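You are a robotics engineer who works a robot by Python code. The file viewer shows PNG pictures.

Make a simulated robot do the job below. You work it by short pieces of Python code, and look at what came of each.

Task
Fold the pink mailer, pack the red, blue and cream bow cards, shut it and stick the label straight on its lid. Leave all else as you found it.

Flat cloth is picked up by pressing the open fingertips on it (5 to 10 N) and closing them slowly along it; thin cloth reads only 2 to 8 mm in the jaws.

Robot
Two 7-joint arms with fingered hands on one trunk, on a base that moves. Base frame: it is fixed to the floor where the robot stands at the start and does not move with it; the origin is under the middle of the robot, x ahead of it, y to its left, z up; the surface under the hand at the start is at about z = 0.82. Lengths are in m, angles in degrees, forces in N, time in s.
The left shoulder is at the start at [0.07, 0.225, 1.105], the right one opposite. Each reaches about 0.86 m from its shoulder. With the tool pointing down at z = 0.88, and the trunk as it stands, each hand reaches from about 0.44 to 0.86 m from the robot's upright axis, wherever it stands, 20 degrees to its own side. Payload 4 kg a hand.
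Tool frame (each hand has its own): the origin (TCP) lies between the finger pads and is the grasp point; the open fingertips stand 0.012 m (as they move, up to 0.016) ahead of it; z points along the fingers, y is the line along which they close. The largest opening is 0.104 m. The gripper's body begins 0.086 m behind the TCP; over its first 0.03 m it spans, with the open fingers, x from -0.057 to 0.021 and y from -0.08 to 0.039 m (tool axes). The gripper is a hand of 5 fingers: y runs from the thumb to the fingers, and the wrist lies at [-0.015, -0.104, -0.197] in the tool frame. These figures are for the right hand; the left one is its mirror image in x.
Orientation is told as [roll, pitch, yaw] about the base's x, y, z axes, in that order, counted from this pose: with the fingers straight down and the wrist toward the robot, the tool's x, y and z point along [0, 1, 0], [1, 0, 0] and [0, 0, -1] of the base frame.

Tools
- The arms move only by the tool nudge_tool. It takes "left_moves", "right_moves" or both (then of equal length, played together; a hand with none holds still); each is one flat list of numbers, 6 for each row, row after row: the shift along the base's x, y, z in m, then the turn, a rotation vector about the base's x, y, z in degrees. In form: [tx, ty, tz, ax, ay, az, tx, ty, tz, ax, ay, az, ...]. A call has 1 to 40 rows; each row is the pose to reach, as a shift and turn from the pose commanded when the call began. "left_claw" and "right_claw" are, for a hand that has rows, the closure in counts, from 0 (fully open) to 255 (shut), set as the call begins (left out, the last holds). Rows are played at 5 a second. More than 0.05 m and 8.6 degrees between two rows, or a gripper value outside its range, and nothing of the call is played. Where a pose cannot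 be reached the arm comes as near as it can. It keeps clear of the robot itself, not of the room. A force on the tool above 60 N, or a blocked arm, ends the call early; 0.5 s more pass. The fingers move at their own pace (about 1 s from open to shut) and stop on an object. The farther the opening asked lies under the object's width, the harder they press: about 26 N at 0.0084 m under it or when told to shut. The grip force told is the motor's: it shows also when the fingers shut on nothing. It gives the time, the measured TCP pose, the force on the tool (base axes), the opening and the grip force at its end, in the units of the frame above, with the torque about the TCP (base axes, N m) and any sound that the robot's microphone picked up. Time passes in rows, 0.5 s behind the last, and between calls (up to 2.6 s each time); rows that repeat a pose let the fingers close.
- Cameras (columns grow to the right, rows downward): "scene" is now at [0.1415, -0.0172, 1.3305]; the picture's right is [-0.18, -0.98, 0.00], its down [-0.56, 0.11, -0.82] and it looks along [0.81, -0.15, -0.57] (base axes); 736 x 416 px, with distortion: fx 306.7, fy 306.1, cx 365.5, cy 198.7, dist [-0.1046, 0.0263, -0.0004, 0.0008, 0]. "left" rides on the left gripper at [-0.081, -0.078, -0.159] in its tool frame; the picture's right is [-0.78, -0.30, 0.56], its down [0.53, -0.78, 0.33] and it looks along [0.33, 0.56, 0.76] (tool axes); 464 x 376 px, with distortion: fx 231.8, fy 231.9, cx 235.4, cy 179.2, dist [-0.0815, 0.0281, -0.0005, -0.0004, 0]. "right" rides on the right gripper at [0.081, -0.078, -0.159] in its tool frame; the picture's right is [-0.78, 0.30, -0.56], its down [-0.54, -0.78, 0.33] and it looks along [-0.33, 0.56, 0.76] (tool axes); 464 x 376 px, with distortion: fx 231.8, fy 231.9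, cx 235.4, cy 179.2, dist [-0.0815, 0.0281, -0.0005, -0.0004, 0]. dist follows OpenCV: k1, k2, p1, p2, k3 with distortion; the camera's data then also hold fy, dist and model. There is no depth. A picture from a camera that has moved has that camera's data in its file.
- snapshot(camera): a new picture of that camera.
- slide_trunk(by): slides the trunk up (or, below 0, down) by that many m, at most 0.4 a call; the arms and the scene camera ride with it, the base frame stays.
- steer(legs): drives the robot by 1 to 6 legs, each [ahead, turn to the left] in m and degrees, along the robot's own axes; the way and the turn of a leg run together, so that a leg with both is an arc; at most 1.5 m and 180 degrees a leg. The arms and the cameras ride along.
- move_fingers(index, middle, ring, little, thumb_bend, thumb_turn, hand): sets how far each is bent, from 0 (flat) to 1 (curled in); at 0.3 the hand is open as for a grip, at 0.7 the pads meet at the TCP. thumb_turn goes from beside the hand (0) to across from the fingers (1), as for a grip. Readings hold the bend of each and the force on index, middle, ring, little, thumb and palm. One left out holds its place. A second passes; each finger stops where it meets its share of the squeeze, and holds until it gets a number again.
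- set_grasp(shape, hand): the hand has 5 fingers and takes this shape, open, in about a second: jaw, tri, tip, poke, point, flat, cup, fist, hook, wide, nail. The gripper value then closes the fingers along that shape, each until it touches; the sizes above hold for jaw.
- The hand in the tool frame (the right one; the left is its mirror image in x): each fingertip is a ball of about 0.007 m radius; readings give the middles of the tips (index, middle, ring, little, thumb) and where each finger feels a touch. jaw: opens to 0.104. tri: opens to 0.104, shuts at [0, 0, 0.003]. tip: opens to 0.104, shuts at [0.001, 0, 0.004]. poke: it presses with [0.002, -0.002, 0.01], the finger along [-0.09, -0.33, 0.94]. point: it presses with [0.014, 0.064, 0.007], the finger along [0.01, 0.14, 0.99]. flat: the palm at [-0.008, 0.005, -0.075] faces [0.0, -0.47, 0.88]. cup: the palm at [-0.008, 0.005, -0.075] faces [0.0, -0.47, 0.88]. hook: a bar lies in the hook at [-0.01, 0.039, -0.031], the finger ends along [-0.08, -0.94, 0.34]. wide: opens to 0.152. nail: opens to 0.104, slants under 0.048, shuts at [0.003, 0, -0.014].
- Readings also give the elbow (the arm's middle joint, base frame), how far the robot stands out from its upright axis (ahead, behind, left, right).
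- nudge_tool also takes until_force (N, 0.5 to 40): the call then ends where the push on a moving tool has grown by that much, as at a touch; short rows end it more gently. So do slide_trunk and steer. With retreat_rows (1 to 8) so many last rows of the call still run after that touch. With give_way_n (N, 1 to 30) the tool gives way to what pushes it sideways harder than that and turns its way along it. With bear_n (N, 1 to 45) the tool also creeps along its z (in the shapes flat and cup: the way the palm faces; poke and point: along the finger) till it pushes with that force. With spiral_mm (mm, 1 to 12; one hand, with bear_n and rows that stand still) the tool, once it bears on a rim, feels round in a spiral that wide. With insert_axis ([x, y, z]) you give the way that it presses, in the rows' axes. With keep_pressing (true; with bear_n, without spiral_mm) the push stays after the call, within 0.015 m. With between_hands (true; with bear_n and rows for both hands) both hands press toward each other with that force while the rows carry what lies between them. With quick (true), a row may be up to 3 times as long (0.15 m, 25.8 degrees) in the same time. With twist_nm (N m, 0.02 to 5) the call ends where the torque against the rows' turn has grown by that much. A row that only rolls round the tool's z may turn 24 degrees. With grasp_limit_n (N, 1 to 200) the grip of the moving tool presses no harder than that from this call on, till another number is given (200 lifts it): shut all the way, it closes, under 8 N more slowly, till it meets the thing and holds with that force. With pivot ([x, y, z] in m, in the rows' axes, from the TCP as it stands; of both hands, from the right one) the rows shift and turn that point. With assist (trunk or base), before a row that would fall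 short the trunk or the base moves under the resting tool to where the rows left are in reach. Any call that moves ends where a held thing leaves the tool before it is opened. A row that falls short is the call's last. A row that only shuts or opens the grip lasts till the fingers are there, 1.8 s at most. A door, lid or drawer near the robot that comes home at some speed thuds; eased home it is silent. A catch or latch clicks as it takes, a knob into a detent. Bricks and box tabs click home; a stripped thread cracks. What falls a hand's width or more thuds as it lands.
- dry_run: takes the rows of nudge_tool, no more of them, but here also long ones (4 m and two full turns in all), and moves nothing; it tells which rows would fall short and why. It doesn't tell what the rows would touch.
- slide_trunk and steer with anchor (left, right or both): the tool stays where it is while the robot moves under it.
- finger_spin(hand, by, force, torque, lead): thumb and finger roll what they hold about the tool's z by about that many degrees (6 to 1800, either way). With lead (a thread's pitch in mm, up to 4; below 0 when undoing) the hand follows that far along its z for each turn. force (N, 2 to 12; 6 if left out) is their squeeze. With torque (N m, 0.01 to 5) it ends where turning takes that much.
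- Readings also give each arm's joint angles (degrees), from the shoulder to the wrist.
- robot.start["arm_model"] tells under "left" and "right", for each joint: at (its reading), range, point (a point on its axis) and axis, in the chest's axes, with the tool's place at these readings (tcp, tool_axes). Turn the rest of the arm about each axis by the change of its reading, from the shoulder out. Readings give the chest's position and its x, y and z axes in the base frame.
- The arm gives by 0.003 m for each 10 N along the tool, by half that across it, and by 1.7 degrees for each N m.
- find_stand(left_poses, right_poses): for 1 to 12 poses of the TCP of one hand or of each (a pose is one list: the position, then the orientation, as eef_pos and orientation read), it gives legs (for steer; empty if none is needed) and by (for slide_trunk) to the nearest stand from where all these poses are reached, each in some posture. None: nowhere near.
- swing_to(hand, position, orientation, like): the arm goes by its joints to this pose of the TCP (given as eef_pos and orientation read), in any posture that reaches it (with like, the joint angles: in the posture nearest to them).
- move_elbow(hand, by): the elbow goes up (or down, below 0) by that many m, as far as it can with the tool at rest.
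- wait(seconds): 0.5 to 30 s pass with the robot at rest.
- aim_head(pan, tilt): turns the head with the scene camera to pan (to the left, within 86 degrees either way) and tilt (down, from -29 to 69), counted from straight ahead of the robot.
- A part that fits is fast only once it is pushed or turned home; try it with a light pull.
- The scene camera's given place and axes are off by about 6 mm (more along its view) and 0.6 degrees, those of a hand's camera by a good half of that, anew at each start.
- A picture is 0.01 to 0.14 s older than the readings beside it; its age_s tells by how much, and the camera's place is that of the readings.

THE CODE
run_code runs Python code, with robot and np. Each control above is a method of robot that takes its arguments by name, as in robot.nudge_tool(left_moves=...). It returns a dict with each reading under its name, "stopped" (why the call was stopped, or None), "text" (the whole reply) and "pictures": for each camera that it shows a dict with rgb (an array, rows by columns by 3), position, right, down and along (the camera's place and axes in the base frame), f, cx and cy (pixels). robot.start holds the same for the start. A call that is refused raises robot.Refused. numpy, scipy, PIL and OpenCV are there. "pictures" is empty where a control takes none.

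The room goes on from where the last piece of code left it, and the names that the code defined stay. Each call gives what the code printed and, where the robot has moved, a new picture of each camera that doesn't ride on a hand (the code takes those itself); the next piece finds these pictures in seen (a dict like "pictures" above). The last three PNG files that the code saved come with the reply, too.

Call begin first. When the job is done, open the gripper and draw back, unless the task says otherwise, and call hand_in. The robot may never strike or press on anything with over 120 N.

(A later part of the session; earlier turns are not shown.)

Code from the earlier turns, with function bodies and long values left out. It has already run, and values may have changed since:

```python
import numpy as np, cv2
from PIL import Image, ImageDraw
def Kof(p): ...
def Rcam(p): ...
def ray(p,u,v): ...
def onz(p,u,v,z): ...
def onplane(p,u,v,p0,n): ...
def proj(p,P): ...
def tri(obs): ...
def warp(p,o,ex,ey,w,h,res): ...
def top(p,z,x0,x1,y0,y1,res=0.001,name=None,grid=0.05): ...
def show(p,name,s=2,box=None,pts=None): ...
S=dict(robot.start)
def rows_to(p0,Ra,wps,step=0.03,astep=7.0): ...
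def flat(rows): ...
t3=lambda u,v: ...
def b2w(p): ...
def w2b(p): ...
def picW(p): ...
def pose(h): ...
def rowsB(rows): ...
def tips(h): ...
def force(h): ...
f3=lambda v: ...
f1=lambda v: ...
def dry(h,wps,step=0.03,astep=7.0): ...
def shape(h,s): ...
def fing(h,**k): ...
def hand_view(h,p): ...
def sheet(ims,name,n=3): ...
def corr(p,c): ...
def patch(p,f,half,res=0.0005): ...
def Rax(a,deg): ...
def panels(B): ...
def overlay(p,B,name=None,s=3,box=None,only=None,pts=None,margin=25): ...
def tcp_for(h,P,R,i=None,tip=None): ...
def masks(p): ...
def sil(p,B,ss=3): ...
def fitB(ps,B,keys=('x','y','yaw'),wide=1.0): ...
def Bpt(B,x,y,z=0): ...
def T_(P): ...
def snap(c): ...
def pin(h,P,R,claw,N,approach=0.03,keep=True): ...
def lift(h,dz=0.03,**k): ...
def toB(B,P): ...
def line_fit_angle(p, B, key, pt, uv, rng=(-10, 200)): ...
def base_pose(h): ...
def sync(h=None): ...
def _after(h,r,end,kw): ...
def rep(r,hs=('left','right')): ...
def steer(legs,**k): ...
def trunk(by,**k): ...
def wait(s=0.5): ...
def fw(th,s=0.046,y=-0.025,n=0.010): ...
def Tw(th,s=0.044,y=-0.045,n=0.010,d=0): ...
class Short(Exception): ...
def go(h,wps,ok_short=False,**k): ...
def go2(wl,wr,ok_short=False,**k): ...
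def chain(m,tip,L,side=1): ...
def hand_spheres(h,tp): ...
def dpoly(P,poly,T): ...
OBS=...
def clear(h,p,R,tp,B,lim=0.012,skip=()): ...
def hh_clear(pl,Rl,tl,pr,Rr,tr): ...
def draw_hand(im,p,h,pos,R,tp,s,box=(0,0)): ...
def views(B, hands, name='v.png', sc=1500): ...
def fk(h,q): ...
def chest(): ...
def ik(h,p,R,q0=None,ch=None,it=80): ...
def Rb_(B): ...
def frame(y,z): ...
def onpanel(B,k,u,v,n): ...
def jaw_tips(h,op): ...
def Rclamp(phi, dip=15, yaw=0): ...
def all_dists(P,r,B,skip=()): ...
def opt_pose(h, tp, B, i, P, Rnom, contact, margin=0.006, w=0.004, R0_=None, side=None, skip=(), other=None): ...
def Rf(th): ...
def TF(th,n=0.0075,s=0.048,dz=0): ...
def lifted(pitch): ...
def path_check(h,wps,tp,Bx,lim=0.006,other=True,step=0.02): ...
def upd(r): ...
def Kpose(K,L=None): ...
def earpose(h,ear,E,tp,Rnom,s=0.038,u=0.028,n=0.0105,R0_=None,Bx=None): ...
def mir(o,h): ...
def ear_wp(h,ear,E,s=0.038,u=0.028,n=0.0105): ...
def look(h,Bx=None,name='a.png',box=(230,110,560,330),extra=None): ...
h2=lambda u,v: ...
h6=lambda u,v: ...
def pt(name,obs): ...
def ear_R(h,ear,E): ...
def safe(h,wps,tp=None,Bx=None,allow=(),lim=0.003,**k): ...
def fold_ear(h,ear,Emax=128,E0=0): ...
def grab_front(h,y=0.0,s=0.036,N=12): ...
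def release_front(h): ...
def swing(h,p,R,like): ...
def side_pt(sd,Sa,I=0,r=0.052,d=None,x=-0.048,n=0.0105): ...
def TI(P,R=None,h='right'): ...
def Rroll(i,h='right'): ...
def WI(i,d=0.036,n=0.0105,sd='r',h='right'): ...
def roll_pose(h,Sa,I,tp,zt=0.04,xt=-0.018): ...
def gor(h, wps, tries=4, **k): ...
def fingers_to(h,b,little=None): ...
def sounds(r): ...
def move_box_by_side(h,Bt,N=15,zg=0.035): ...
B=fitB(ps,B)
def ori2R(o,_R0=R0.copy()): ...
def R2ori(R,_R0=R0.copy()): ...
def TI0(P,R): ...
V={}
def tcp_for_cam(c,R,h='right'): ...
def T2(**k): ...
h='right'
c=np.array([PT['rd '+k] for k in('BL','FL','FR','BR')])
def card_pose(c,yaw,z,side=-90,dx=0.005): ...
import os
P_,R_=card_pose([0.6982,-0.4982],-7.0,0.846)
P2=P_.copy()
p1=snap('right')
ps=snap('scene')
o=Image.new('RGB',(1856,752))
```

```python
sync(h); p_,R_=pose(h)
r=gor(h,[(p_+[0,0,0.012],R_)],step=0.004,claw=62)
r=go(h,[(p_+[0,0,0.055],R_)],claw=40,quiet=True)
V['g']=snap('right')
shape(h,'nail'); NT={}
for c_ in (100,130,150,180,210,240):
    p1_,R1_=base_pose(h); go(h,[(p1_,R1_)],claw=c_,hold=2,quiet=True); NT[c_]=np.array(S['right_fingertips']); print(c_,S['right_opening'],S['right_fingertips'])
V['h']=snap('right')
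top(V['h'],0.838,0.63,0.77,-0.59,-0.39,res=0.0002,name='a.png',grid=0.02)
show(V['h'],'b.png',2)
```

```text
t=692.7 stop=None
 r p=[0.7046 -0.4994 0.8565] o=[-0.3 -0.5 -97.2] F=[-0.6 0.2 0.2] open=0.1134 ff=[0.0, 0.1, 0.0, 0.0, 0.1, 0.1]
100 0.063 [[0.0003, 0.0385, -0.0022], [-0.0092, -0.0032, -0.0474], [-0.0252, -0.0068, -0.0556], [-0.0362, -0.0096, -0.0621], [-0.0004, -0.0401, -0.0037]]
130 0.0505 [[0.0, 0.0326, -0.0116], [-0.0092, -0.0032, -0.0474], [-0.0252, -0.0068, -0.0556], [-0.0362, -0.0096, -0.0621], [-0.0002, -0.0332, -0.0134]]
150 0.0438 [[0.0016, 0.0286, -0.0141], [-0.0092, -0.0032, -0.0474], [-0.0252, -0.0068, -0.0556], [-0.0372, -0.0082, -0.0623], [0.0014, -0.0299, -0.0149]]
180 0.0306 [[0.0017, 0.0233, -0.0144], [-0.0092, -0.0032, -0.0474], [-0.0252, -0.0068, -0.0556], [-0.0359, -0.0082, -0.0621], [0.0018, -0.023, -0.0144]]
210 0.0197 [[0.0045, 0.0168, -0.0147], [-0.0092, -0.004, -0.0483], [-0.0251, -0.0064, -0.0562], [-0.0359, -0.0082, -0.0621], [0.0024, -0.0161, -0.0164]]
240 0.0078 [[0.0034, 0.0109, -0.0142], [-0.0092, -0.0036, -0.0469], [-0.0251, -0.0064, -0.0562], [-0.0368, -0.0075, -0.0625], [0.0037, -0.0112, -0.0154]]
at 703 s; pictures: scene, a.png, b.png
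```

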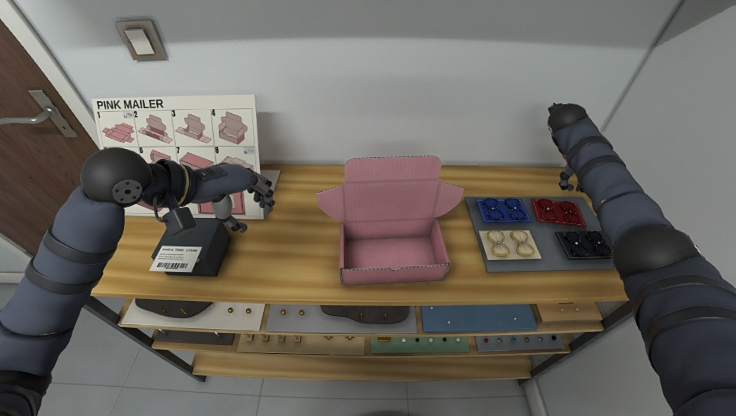

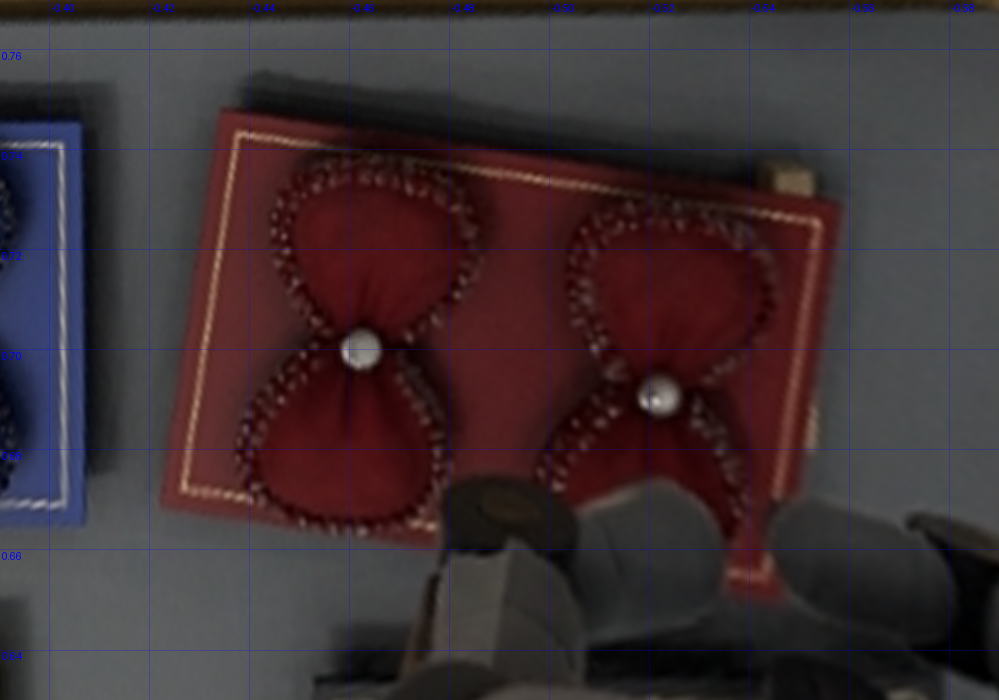

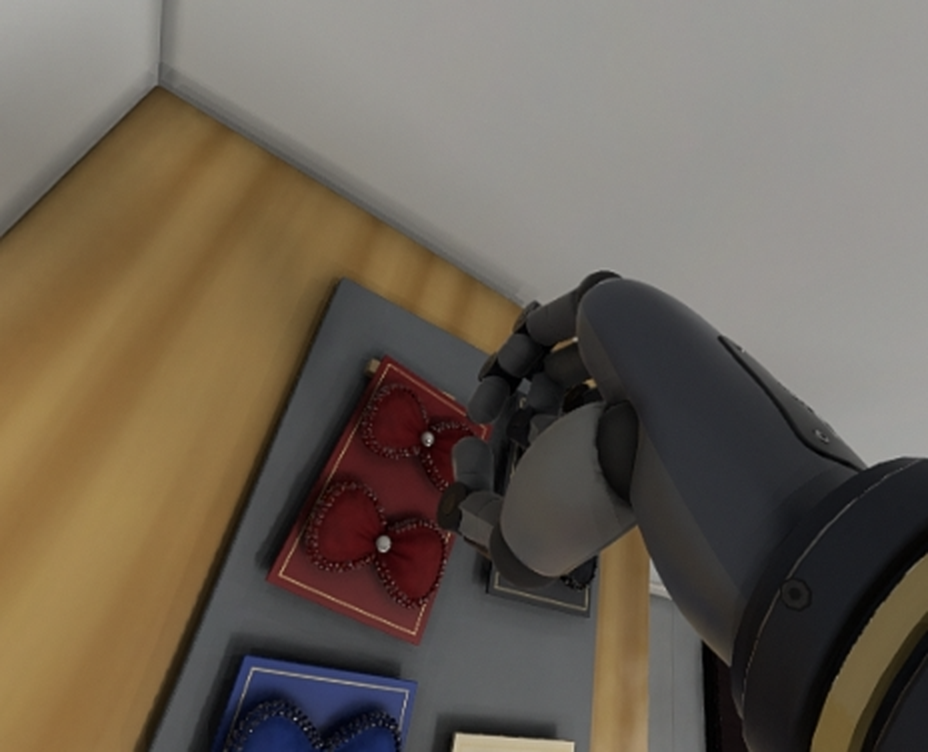

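```python
kn=np.array([0.7032,-0.4618]); yawc=-8.5
R_=ori2R([0,0,yawc-90]); mid=(NT[150][0]+NT[150][4])/2
P_=np.r_[kn,0.858]-R_@mid
r=go(h,[(P_+[0,0,0.02],R_),(P_,R_)],claw=150,step=0.01,hold=2,quiet=True)
print(np.round(tips(h)[[0,4]],4))
r=go(h,[(P_-[0,0,0.018],R_)],step=0.002,until_force=1.5)
print(np.round(tips(h)[[0,4]],4))
p1=snap('right'); show(p1,'a.png',2.5)
```

```text
[[ 0.699  -0.4893  0.8573]
 [ 0.706  -0.4333  0.8594]]
t=706.5 stop=stopped in row 5 (right hand): the force on the tool changed by as much as was asked; the commanded pose now lies on the row's line, as far along as the tool got
 r p=[0.7001 -0.4621 0.8368] o=[0.2 -0.2 -98.3] F=[0.5 -0.0 0.6] open=0.0434 ff=[0.7, 0.1, 0.0, 0.0, 0.0, 0.0]
   touch [[0.0007, 0.04, -0.0113], None, None, None, None]
[[ 0.6968 -0.4912  0.8505]
 [ 0.7053 -0.4342  0.8519]]
at 707 s; pictures: scene, a.png
```

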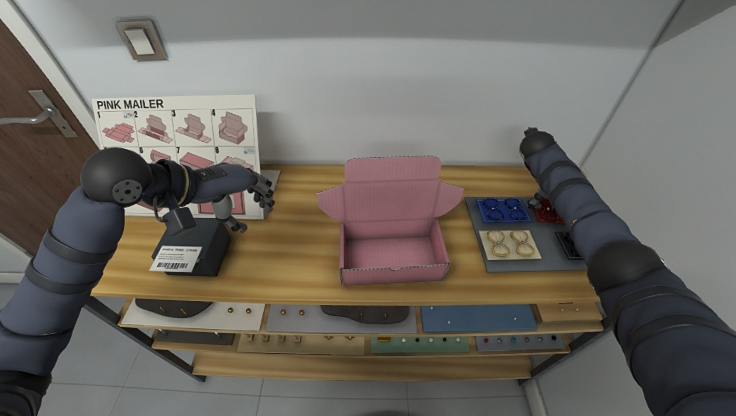

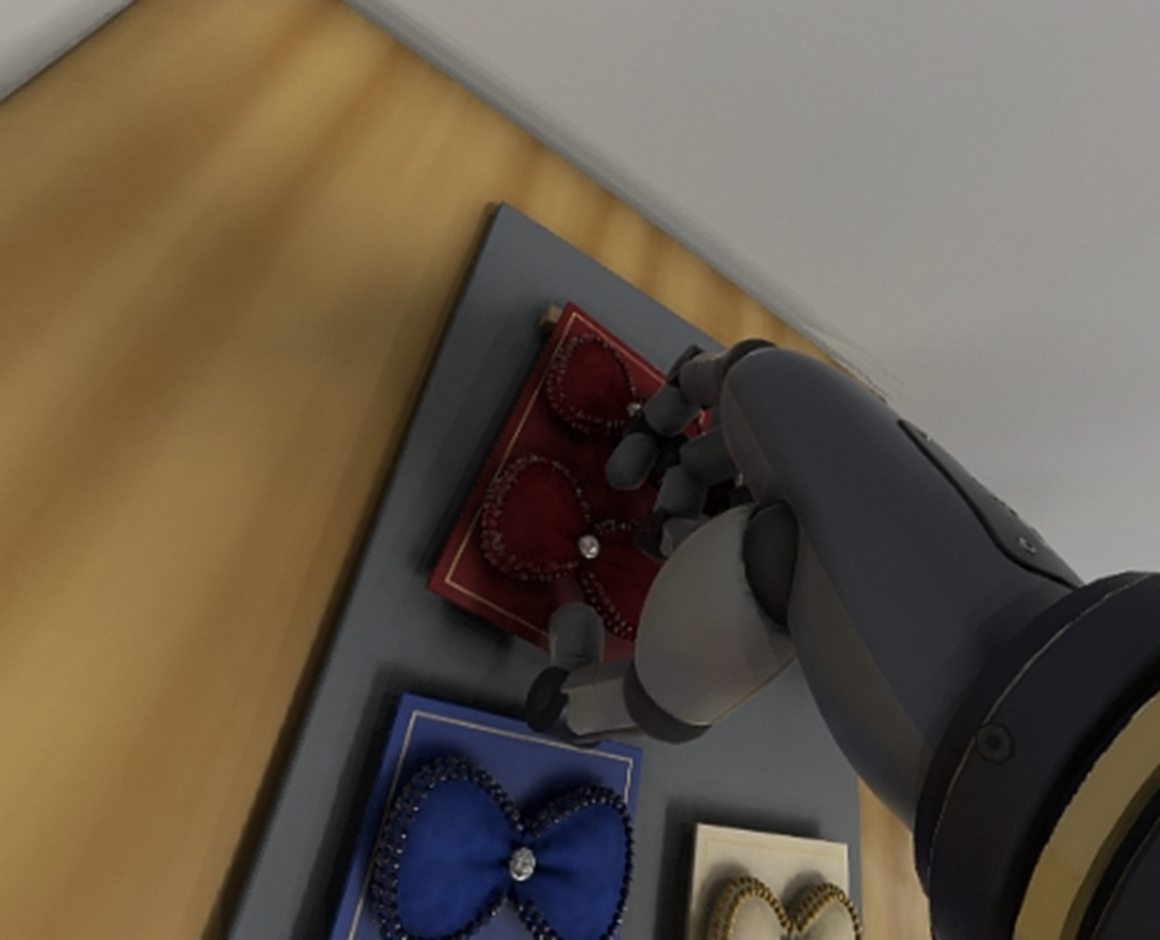

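```python
sync(h); p_,R_=pose(h); go(h,[(p_+[0,0,0.04],R_)],step=0.01,quiet=True)
shape(h,'wide')
P_,R_=card_pose([0.699,-0.4905],-8.5,0.858)
r=go(h,[(P_+[0,0,0.02],R_)],claw=76,hold=3)
V['h']=snap('right'); top(V['h'],0.838,0.63,0.77,-0.59,-0.39,res=0.0002,name='b.png',grid=0.02)
print(S['right_fingertips'])
r=go(h,[(P_,R_)],step=0.01,quiet=True)
r=go(h,[(P_-[0,0,0.016],R_)],step=0.002,until_force=1.5)
print(np.round(tips(h),4))
p1=snap('right'); show(p1,'a.png',2.5)
```

```text
t=710.1 stop=None
 r p=[0.7037 -0.4899 0.8804] o=[-0.3 -0.5 -98.9] F=[-0.8 -0.3 1.4] Fm=[0.0 0.1 -0.1] open=0.1112 ff=[0.0, 0.1, 0.0, 0.0, 0.0, 0.1]
[[0.0057, 0.0591, 0.0024], [-0.0104, 0.0596, 0.0025], [-0.0271, 0.0599, -0.0013], [-0.0433, 0.0588, -0.02], [0.0, -0.0624, -0.0005]]
t=713.1 stop=stopped in row 8 (right hand): the force on the tool changed by as much as was asked; the commanded pose now lies on the row's line, as far along as the tool got
 r p=[0.7021 -0.4896 0.8471] o=[-0.3 -0.5 -98.9] F=[-0.5 0.4 0.6] open=0.1062 ff=[0.0, 0.4, 0.0, 0.0, 0.2, 0.1]
   touch [None, [-0.0107, 0.0605, 0.01], None, None, None]
[[ 0.6974 -0.55    0.8459]
 [ 0.6815 -0.5485  0.8449]
 [ 0.6661 -0.5446  0.8491]
 [ 0.6503 -0.5408  0.8678]
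 [ 0.7115 -0.4291  0.8457]]
at 713 s; pictures: scene, b.png, a.png
```

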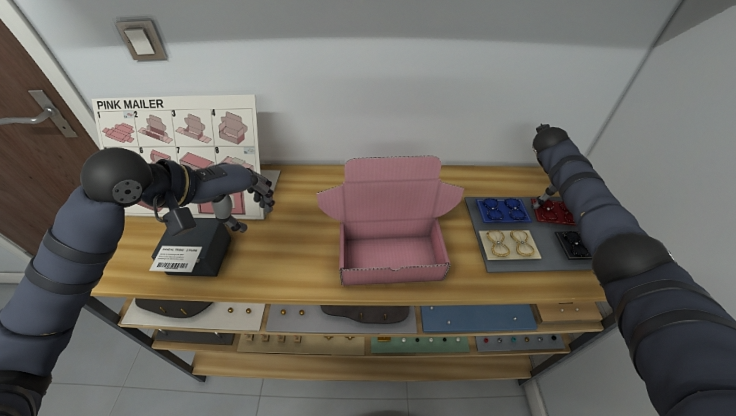

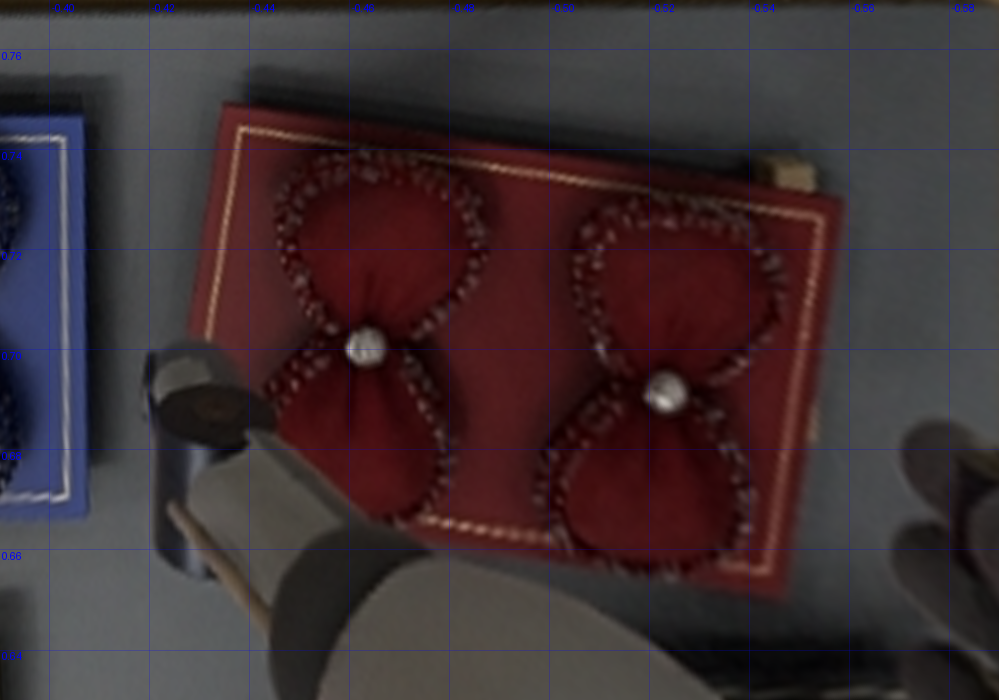

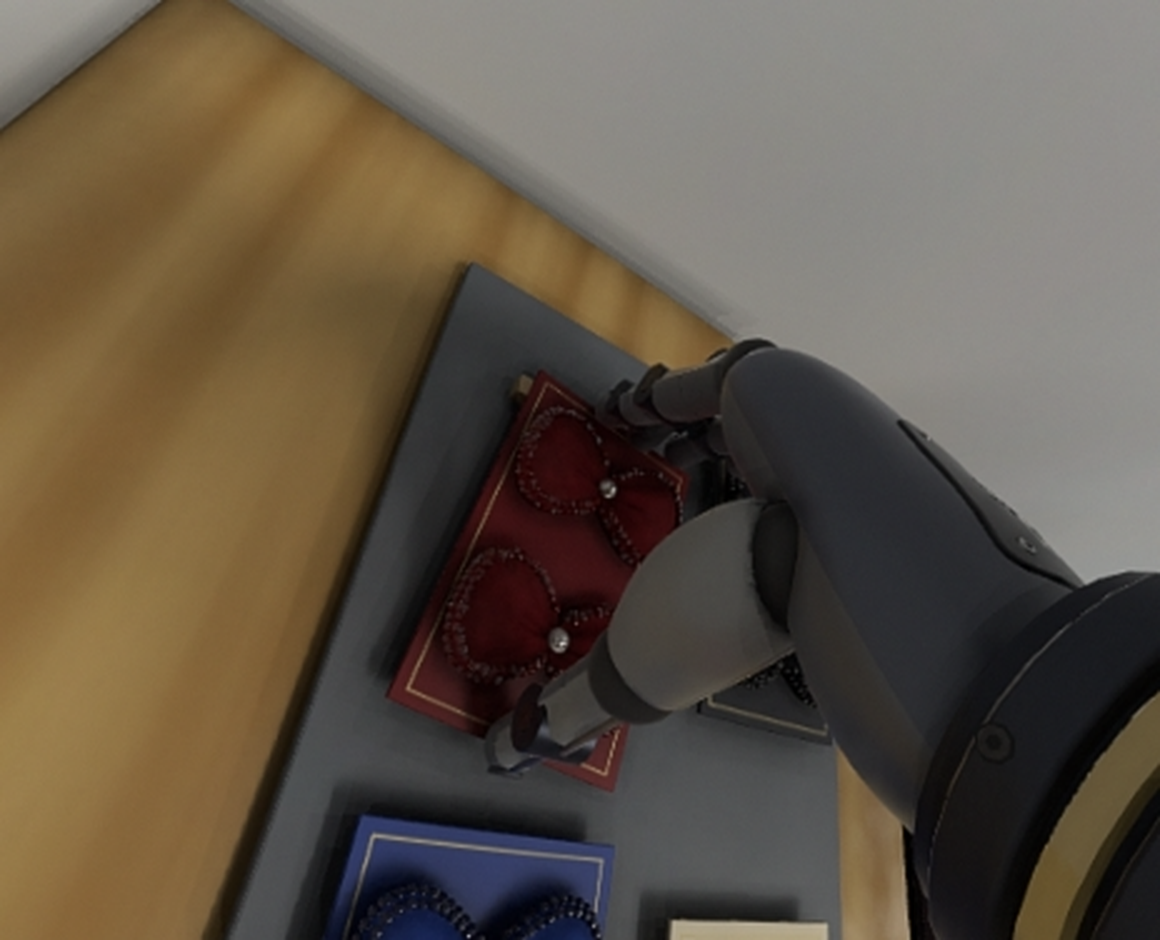

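```python
sync(h); p_,R_=pose(h)
r=go(h,[(p_,R_)],claw=255,grasp_limit_n=5,hold=6)
print(np.round(tips(h),4))
r=go(h,[(p_+[0,0,0.02],R_)],step=0.004,hold=1)
print(np.round(tips(h),4))
p1=snap('right'); ps=snap('scene')
o=Image.new('RGB',(1856,752)); o.paste(show(p1,'t.png',2),(0,0)); o.paste(show(ps,'t.png',5,(470,150,650,300)),(928,0)); o.save('a.png'); os.remove('t.png')
```

```text
t=714.6 stop=None
 r p=[0.7028 -0.4916 0.8482] o=[-0.2 -0.4 -98.8] F=[-0.4 -0.3 2.6] Fm=[-0.3 -0.3 1.8] open=0.096 ff=[3.5, 1.6, 1.2, 0.0, 4.9, 0.0]
   touch [[0.0066, 0.0482, 0.0026], [-0.0125, 0.0607, 0.0111], [-0.0273, 0.0457, 0.0], None, [0.0013, -0.0512, 0.0032]]
[[ 0.7005 -0.5435  0.8449]
 [ 0.6824 -0.5486  0.8449]
 [ 0.668  -0.5393  0.8487]
 [ 0.6528 -0.535   0.8646]
 [ 0.711  -0.4366  0.8445]]
t=716.0 stop=None
 r p=[0.7028 -0.4921 0.8668] o=[-0.2 -0.6 -98.8] F=[-0.7 -0.4 -0.6] open=0.0955 ff=[3.2, 1.3, 0.9, 0.0, 4.6, 0.1]
   touch [[0.0063, 0.0455, 0.0034], [-0.0127, 0.0599, 0.0117], [-0.0262, 0.0457, 0.0002], None, [0.0017, -0.0497, 0.0015]]
[[ 0.7005 -0.544   0.8637]
 [ 0.6824 -0.5491  0.8637]
 [ 0.6689 -0.5383  0.8671]
 [ 0.6528 -0.5355  0.8834]
 [ 0.711  -0.4371  0.8629]]
at 716 s; pictures: scene, a.png
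```

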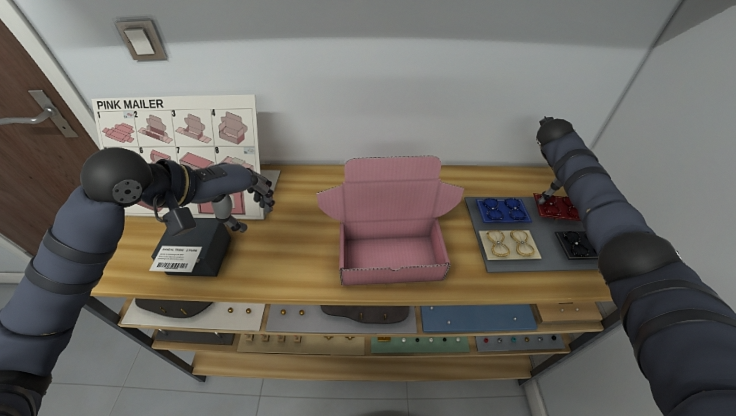

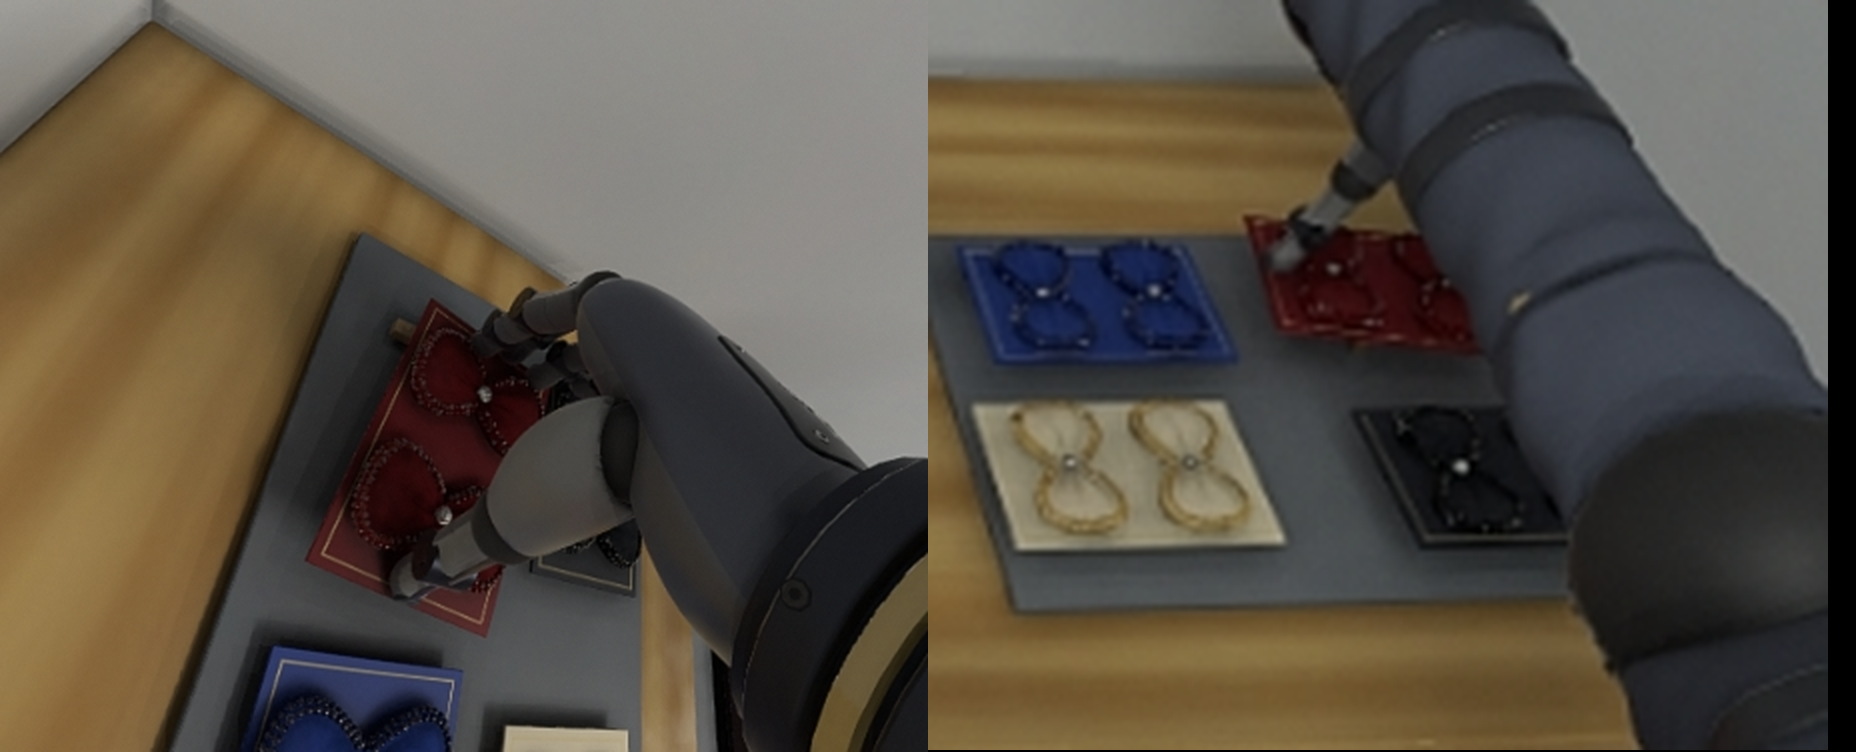

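```python
def card_in_tool(p,uv,zt=0.0105):
    pp,RR_=pose('right'); o=[]
    for u,v in uv:
        X=onplane(p,(u+.5)/2-.5,(v+.5)/2-.5,pp+RR_[:,2]*zt,RR_[:,2]); o.append((X-pp)@RR_)
    return np.round(o,4)
print(card_in_tool(p1,[(305,559),(487,636),(432,298)]))
wp=[(np.array([0.70,-0.485,0.885]),R_),(np.array([0.66,-0.43,0.89]),ori2R([0,-0.7,-50])),(np.array([0.62,-0.37,0.89]),ori2R([0,-0.7,0]))]
print(path_check(h,wp,np.array(S['right_fingertips']),B,0.02))
r=go(h,wp,step=0.012,astep=4,hold=1)
p1=snap('right'); ps=snap('scene')
o=Image.new('RGB',(1856,752)); o.paste(show(p1,'t.png',2),(0,0)); o.paste(show(ps,'t.png',4,(420,130,650,310)),(928,0)); o.save('a.png'); os.remove('t.png')
```

```text
[[ 0.037  -0.0647  0.0105]
 [-0.0448 -0.065   0.0105]
 [ 0.0359  0.0614  0.0105]]
{}
t=721.9 stop=None
 r p=[0.6211 -0.3719 0.8888] o=[0.2 -0.7 -0.0] F=[0.1 -0.4 -1.0] open=0.0955 ff=[3.2, 1.1, 0.9, 0.0, 4.4, 0.0]
   touch [[0.0059, 0.0451, 0.0028], [-0.0129, 0.0603, 0.0109], [-0.0275, 0.0448, -0.0007], None, [0.0016, -0.0497, 0.0013]]
at 722 s; pictures: scene, a.png
```

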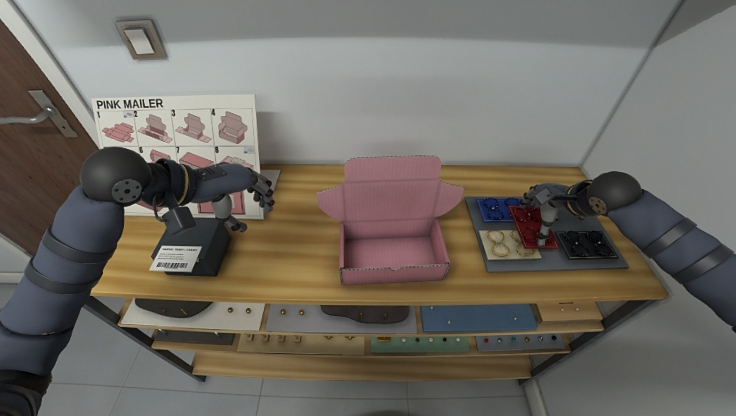

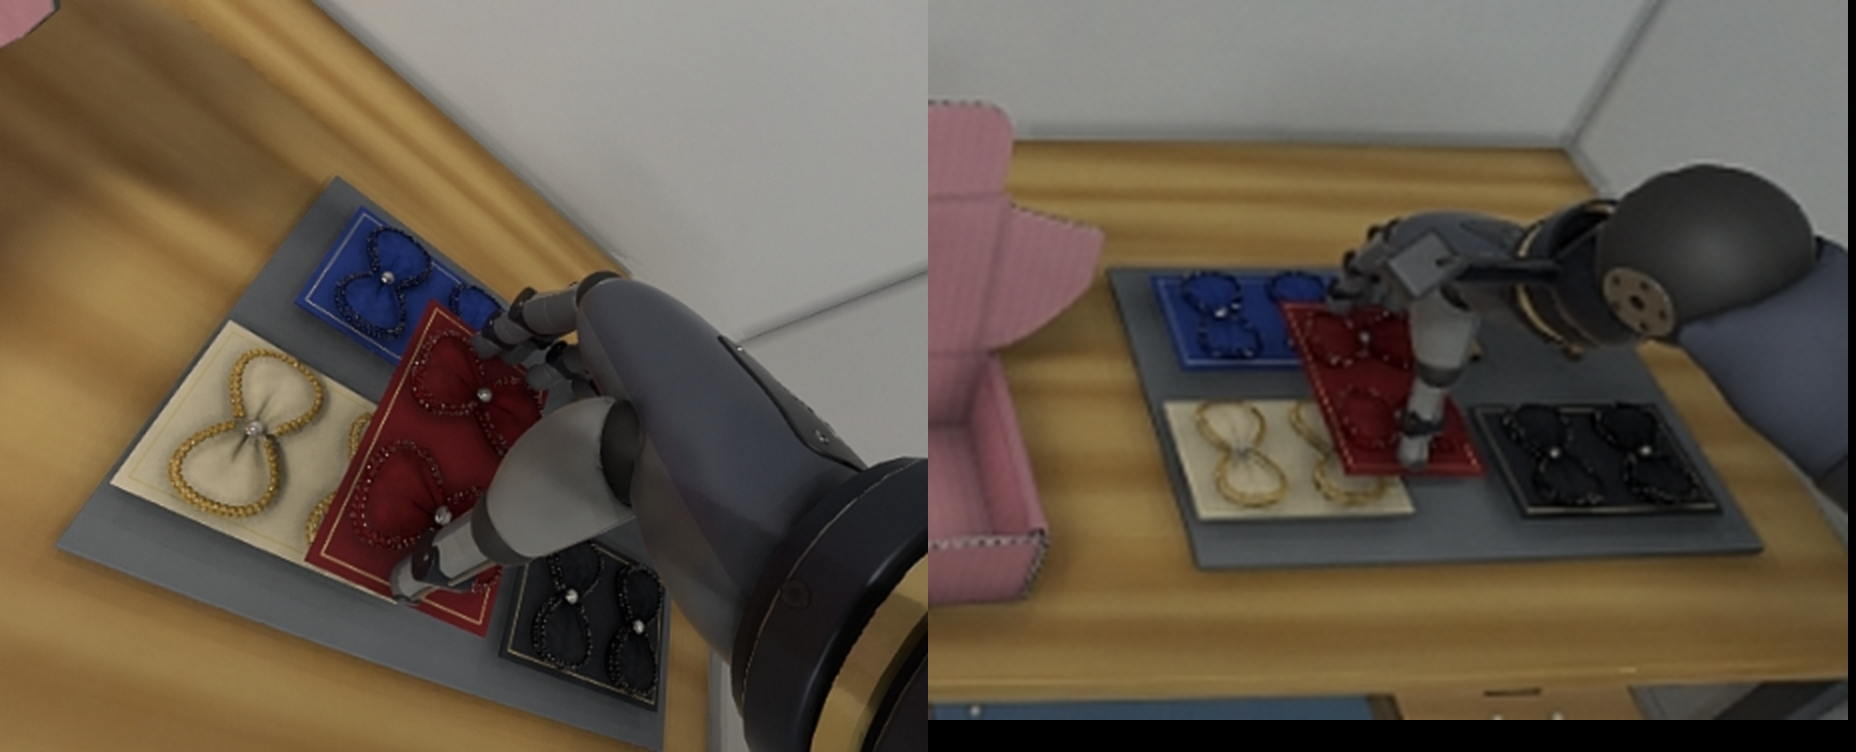

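```python
OBS['mat']=([0.535,-0.60,0.82],[0.77,-0.26,0.849])
wp=[(np.array([0.59,-0.33,0.90]),ori2R([0,-0.7,50])),(np.array([0.56,-0.27,0.925]),ori2R([0,-0.7,90]))]
print(path_check(h,wp,np.array(S['right_fingertips']),B,0.02))
r=go(h,wp,step=0.012,astep=4,hold=1)
pics=look(['left','right'],B)
bb=fitB(pics,B,('x','y','yaw'),wide=1);bb=fitB(pics,bb,('x','y','yaw','F','K','L'))
```

```text
{}
t=726.9 stop=None
 r p=[0.5593 -0.2706 0.9253] o=[0.2 -0.8 90.2] F=[0.5 -0.0 -0.4] open=0.0956 ff=[3.2, 0.8, 0.9, 0.0, 4.4, 0.0]
   touch [[0.006, 0.0457, 0.0029], [-0.0137, 0.0605, 0.0109], [-0.0267, 0.0449, 0.0008], None, [-0.0001, -0.0494, 0.0015]]
fit {'x': 0.5688, 'y': -0.05, 'yaw': 3.7837} cost 8047
fit {'x': 0.5682, 'y': -0.05, 'yaw': 3.651, 'F': 102.4151, 'K': 87.8836, 'L': 0.215} cost 8004
at 727 s; pictures: scene, a.png
```

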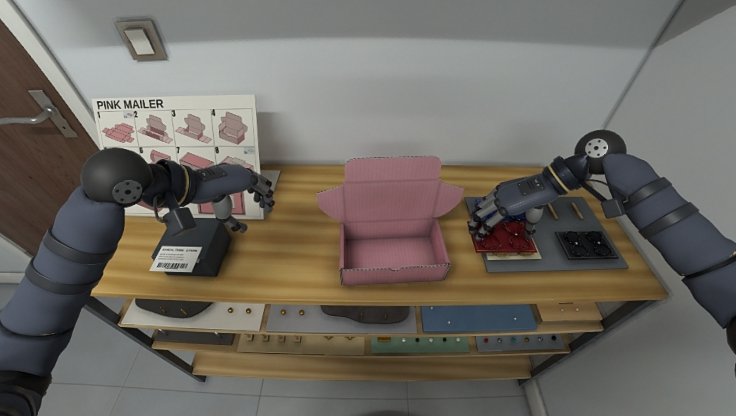

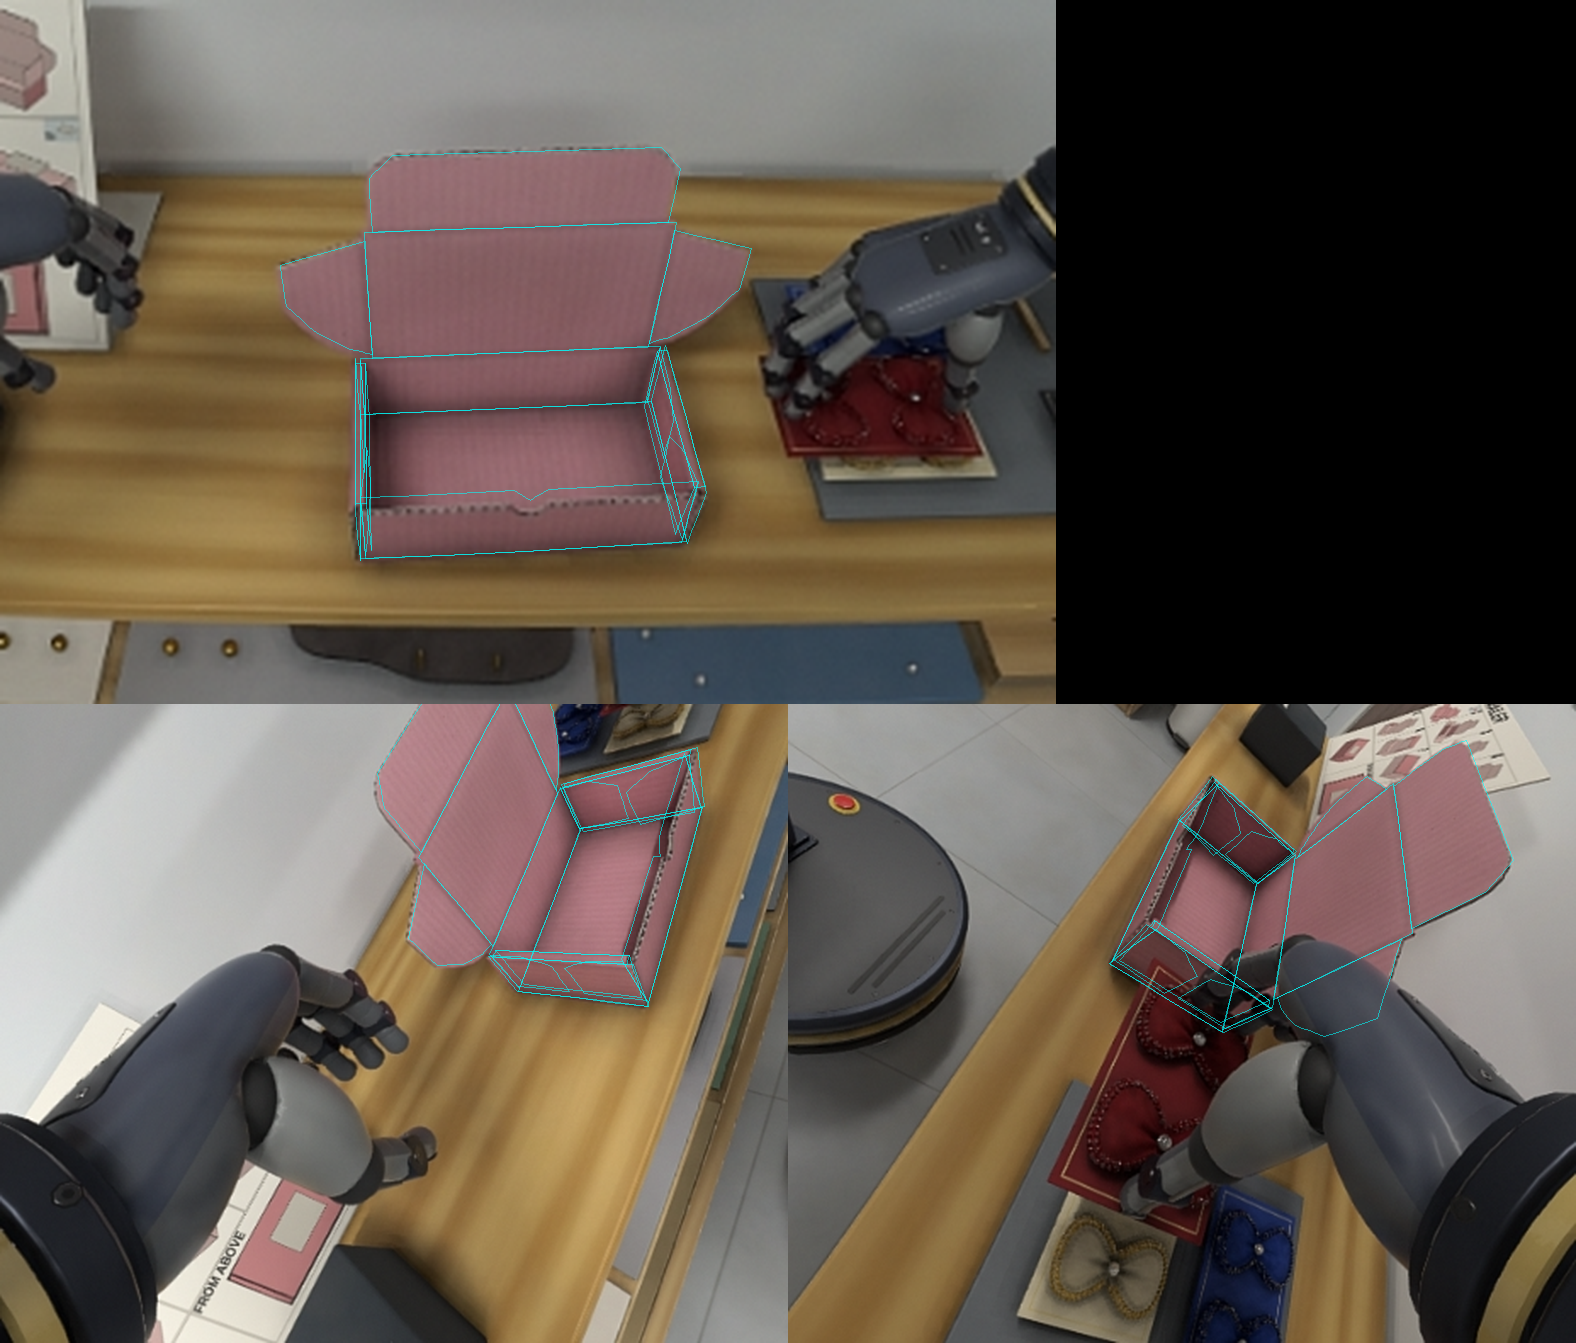

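```python
B.update({k:bb[k] for k in('x','y','yaw','K','L')}); B['F']=90.5
Rp=Rb_(B)@ori2R([0,-0.7,90]); tp=np.array(S['right_fingertips'])
for dx in (-0.004,-0.002,0.0):
    print(dx,[clear(h,Bpt(B,dx,0.002,z),Rp,tp,B,0.01) for z in (0.10,0.05,0.013)])
wp=[(Bpt(B,-0.008,0.002,0.10),Rp),(Bpt(B,-0.003,0.002,0.07),Rp)]
r=safe(h,wp,step=0.012,astep=4,hold=1,lim=0.001)
pics=look(['left','right'],B)
```

```text
-0.004 [{}, {}, {'base': ('thumb_tip', 2), 'T': ('wrist', 9), 'table': ('thumb_tip', 5)}]
-0.002 [{}, {'L': ('palm', 10)}, {'base': ('thumb_tip', 2), 'K': ('little', 9), 'L': ('palm', 9), 'T': ('wrist', 7), 'table': ('thumb_tip', 5)}]
0.0 [{'L': ('palm', 10), 'T': ('palm', 9)}, {'L': ('palm', 8)}, {'base': ('thumb_tip', 2), 'K': ('little', 8), 'L': ('palm', 7), 'T': ('wrist', 5), 'table': ('thumb_tip', 5)}]
t=731.6 stop=None
 r p=[0.5657 -0.0476 0.8913] o=[0.3 -0.8 93.7] F=[-0.3 0.0 -0.8] open=0.0955 ff=[3.4, 0.7, 0.6, 0.0, 4.4, 0.0]
   touch [[0.006, 0.0459, 0.0026], [-0.0151, 0.0602, 0.0105], [-0.0274, 0.0455, 0.0015], None, [0.0011, -0.0493, 0.0008]]
at 732 s; pictures: scene, a.png
```

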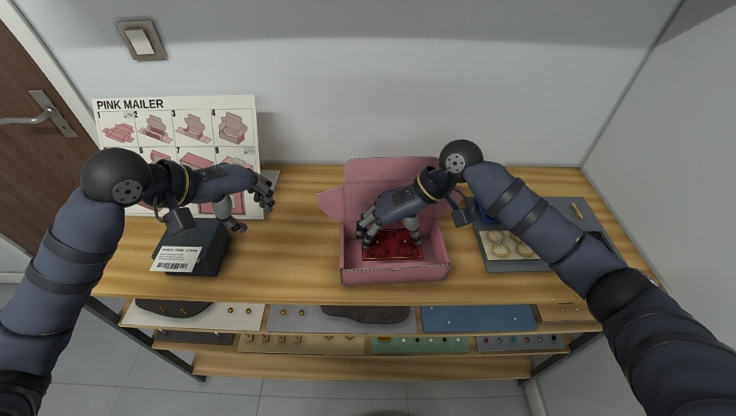

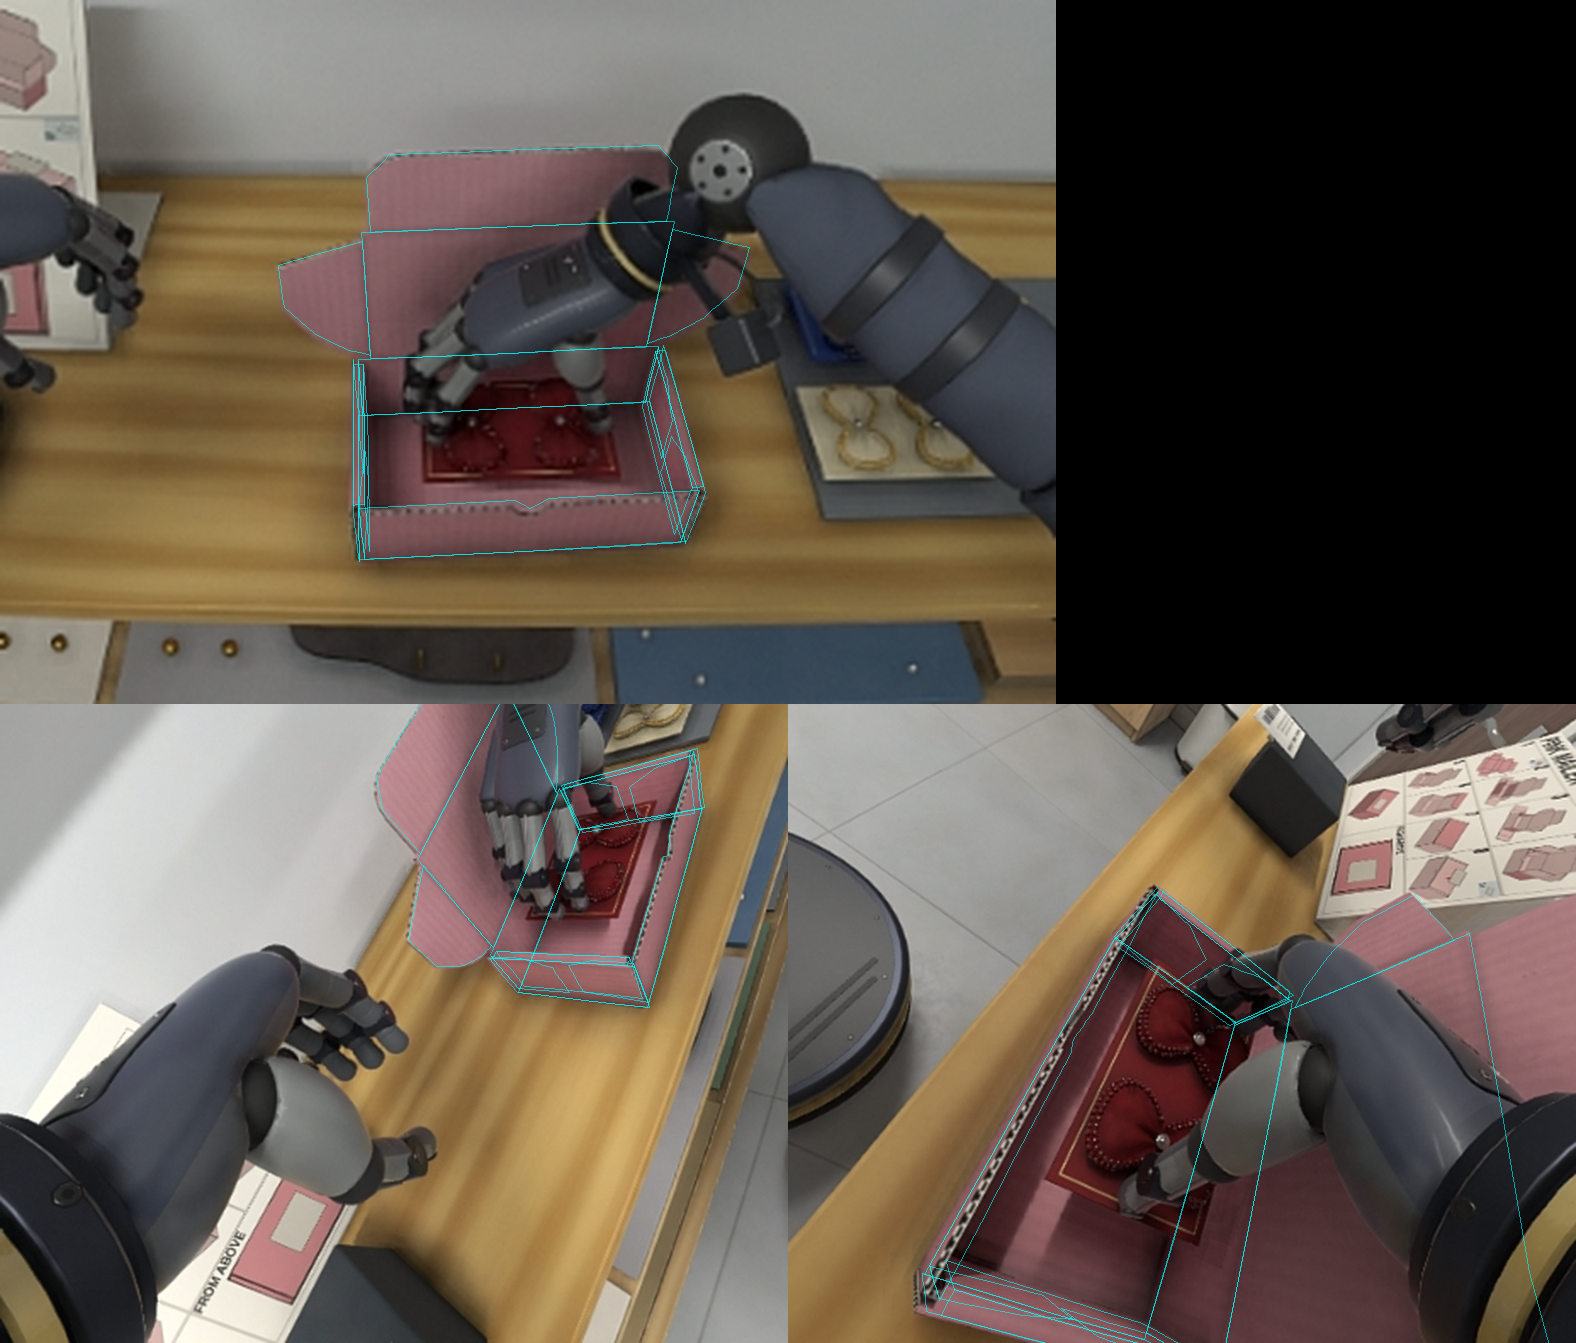

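```python
def put_card(zguess,dx=-0.001,dy=0.002,Rp=None):
    Rp=Rb_(B)@ori2R([0,-0.7,90]) if Rp is None else Rp
    r=go(h,[(Bpt(B,dx,dy,zguess+0.012),Rp)],step=0.008)
    if r['stopped']: return r
    r=go(h,[(Bpt(B,dx,dy,zguess-0.005),Rp)],step=0.002,until_force=1.3)
    print('tcp in box',np.round(toB(B,pose(h)[0]),4)); return r
r=put_card(0.0115)
pics=look(['left','right'],B)
```

```text
t=733.3 stop=None
 r p=[0.5694 -0.0501 0.8447] o=[0.2 -0.8 93.8] F=[-0.0 -0.5 0.3] open=0.0955 ff=[3.2, 0.3, 1.2, 0.0, 4.3, 0.0]
   touch [[0.0057, 0.046, 0.0032], None, [-0.0279, 0.0462, 0.0006], None, [-0.0004, -0.0501, 0.001]]
t=735.4 stop=stopped in row 8 (right hand): the force on the tool changed by as much as was asked; the commanded pose now lies on the row's line, as far along as the tool got
 r p=[0.5683 -0.0498 0.8359] o=[0.2 -0.7 93.7] F=[0.4 0.7 0.1] open=0.0952 ff=[2.9, 0.8, 0.6, 0.0, 4.6, 0.1]
   touch [[0.0055, 0.0441, 0.0035], [-0.0147, 0.0601, 0.0111], [-0.0278, 0.0451, 0.0008], None, [-0.0004, -0.0498, 0.0005]]
tcp in box [0.0001 0.0002 0.0129]
at 735 s; pictures: scene, a.png
```

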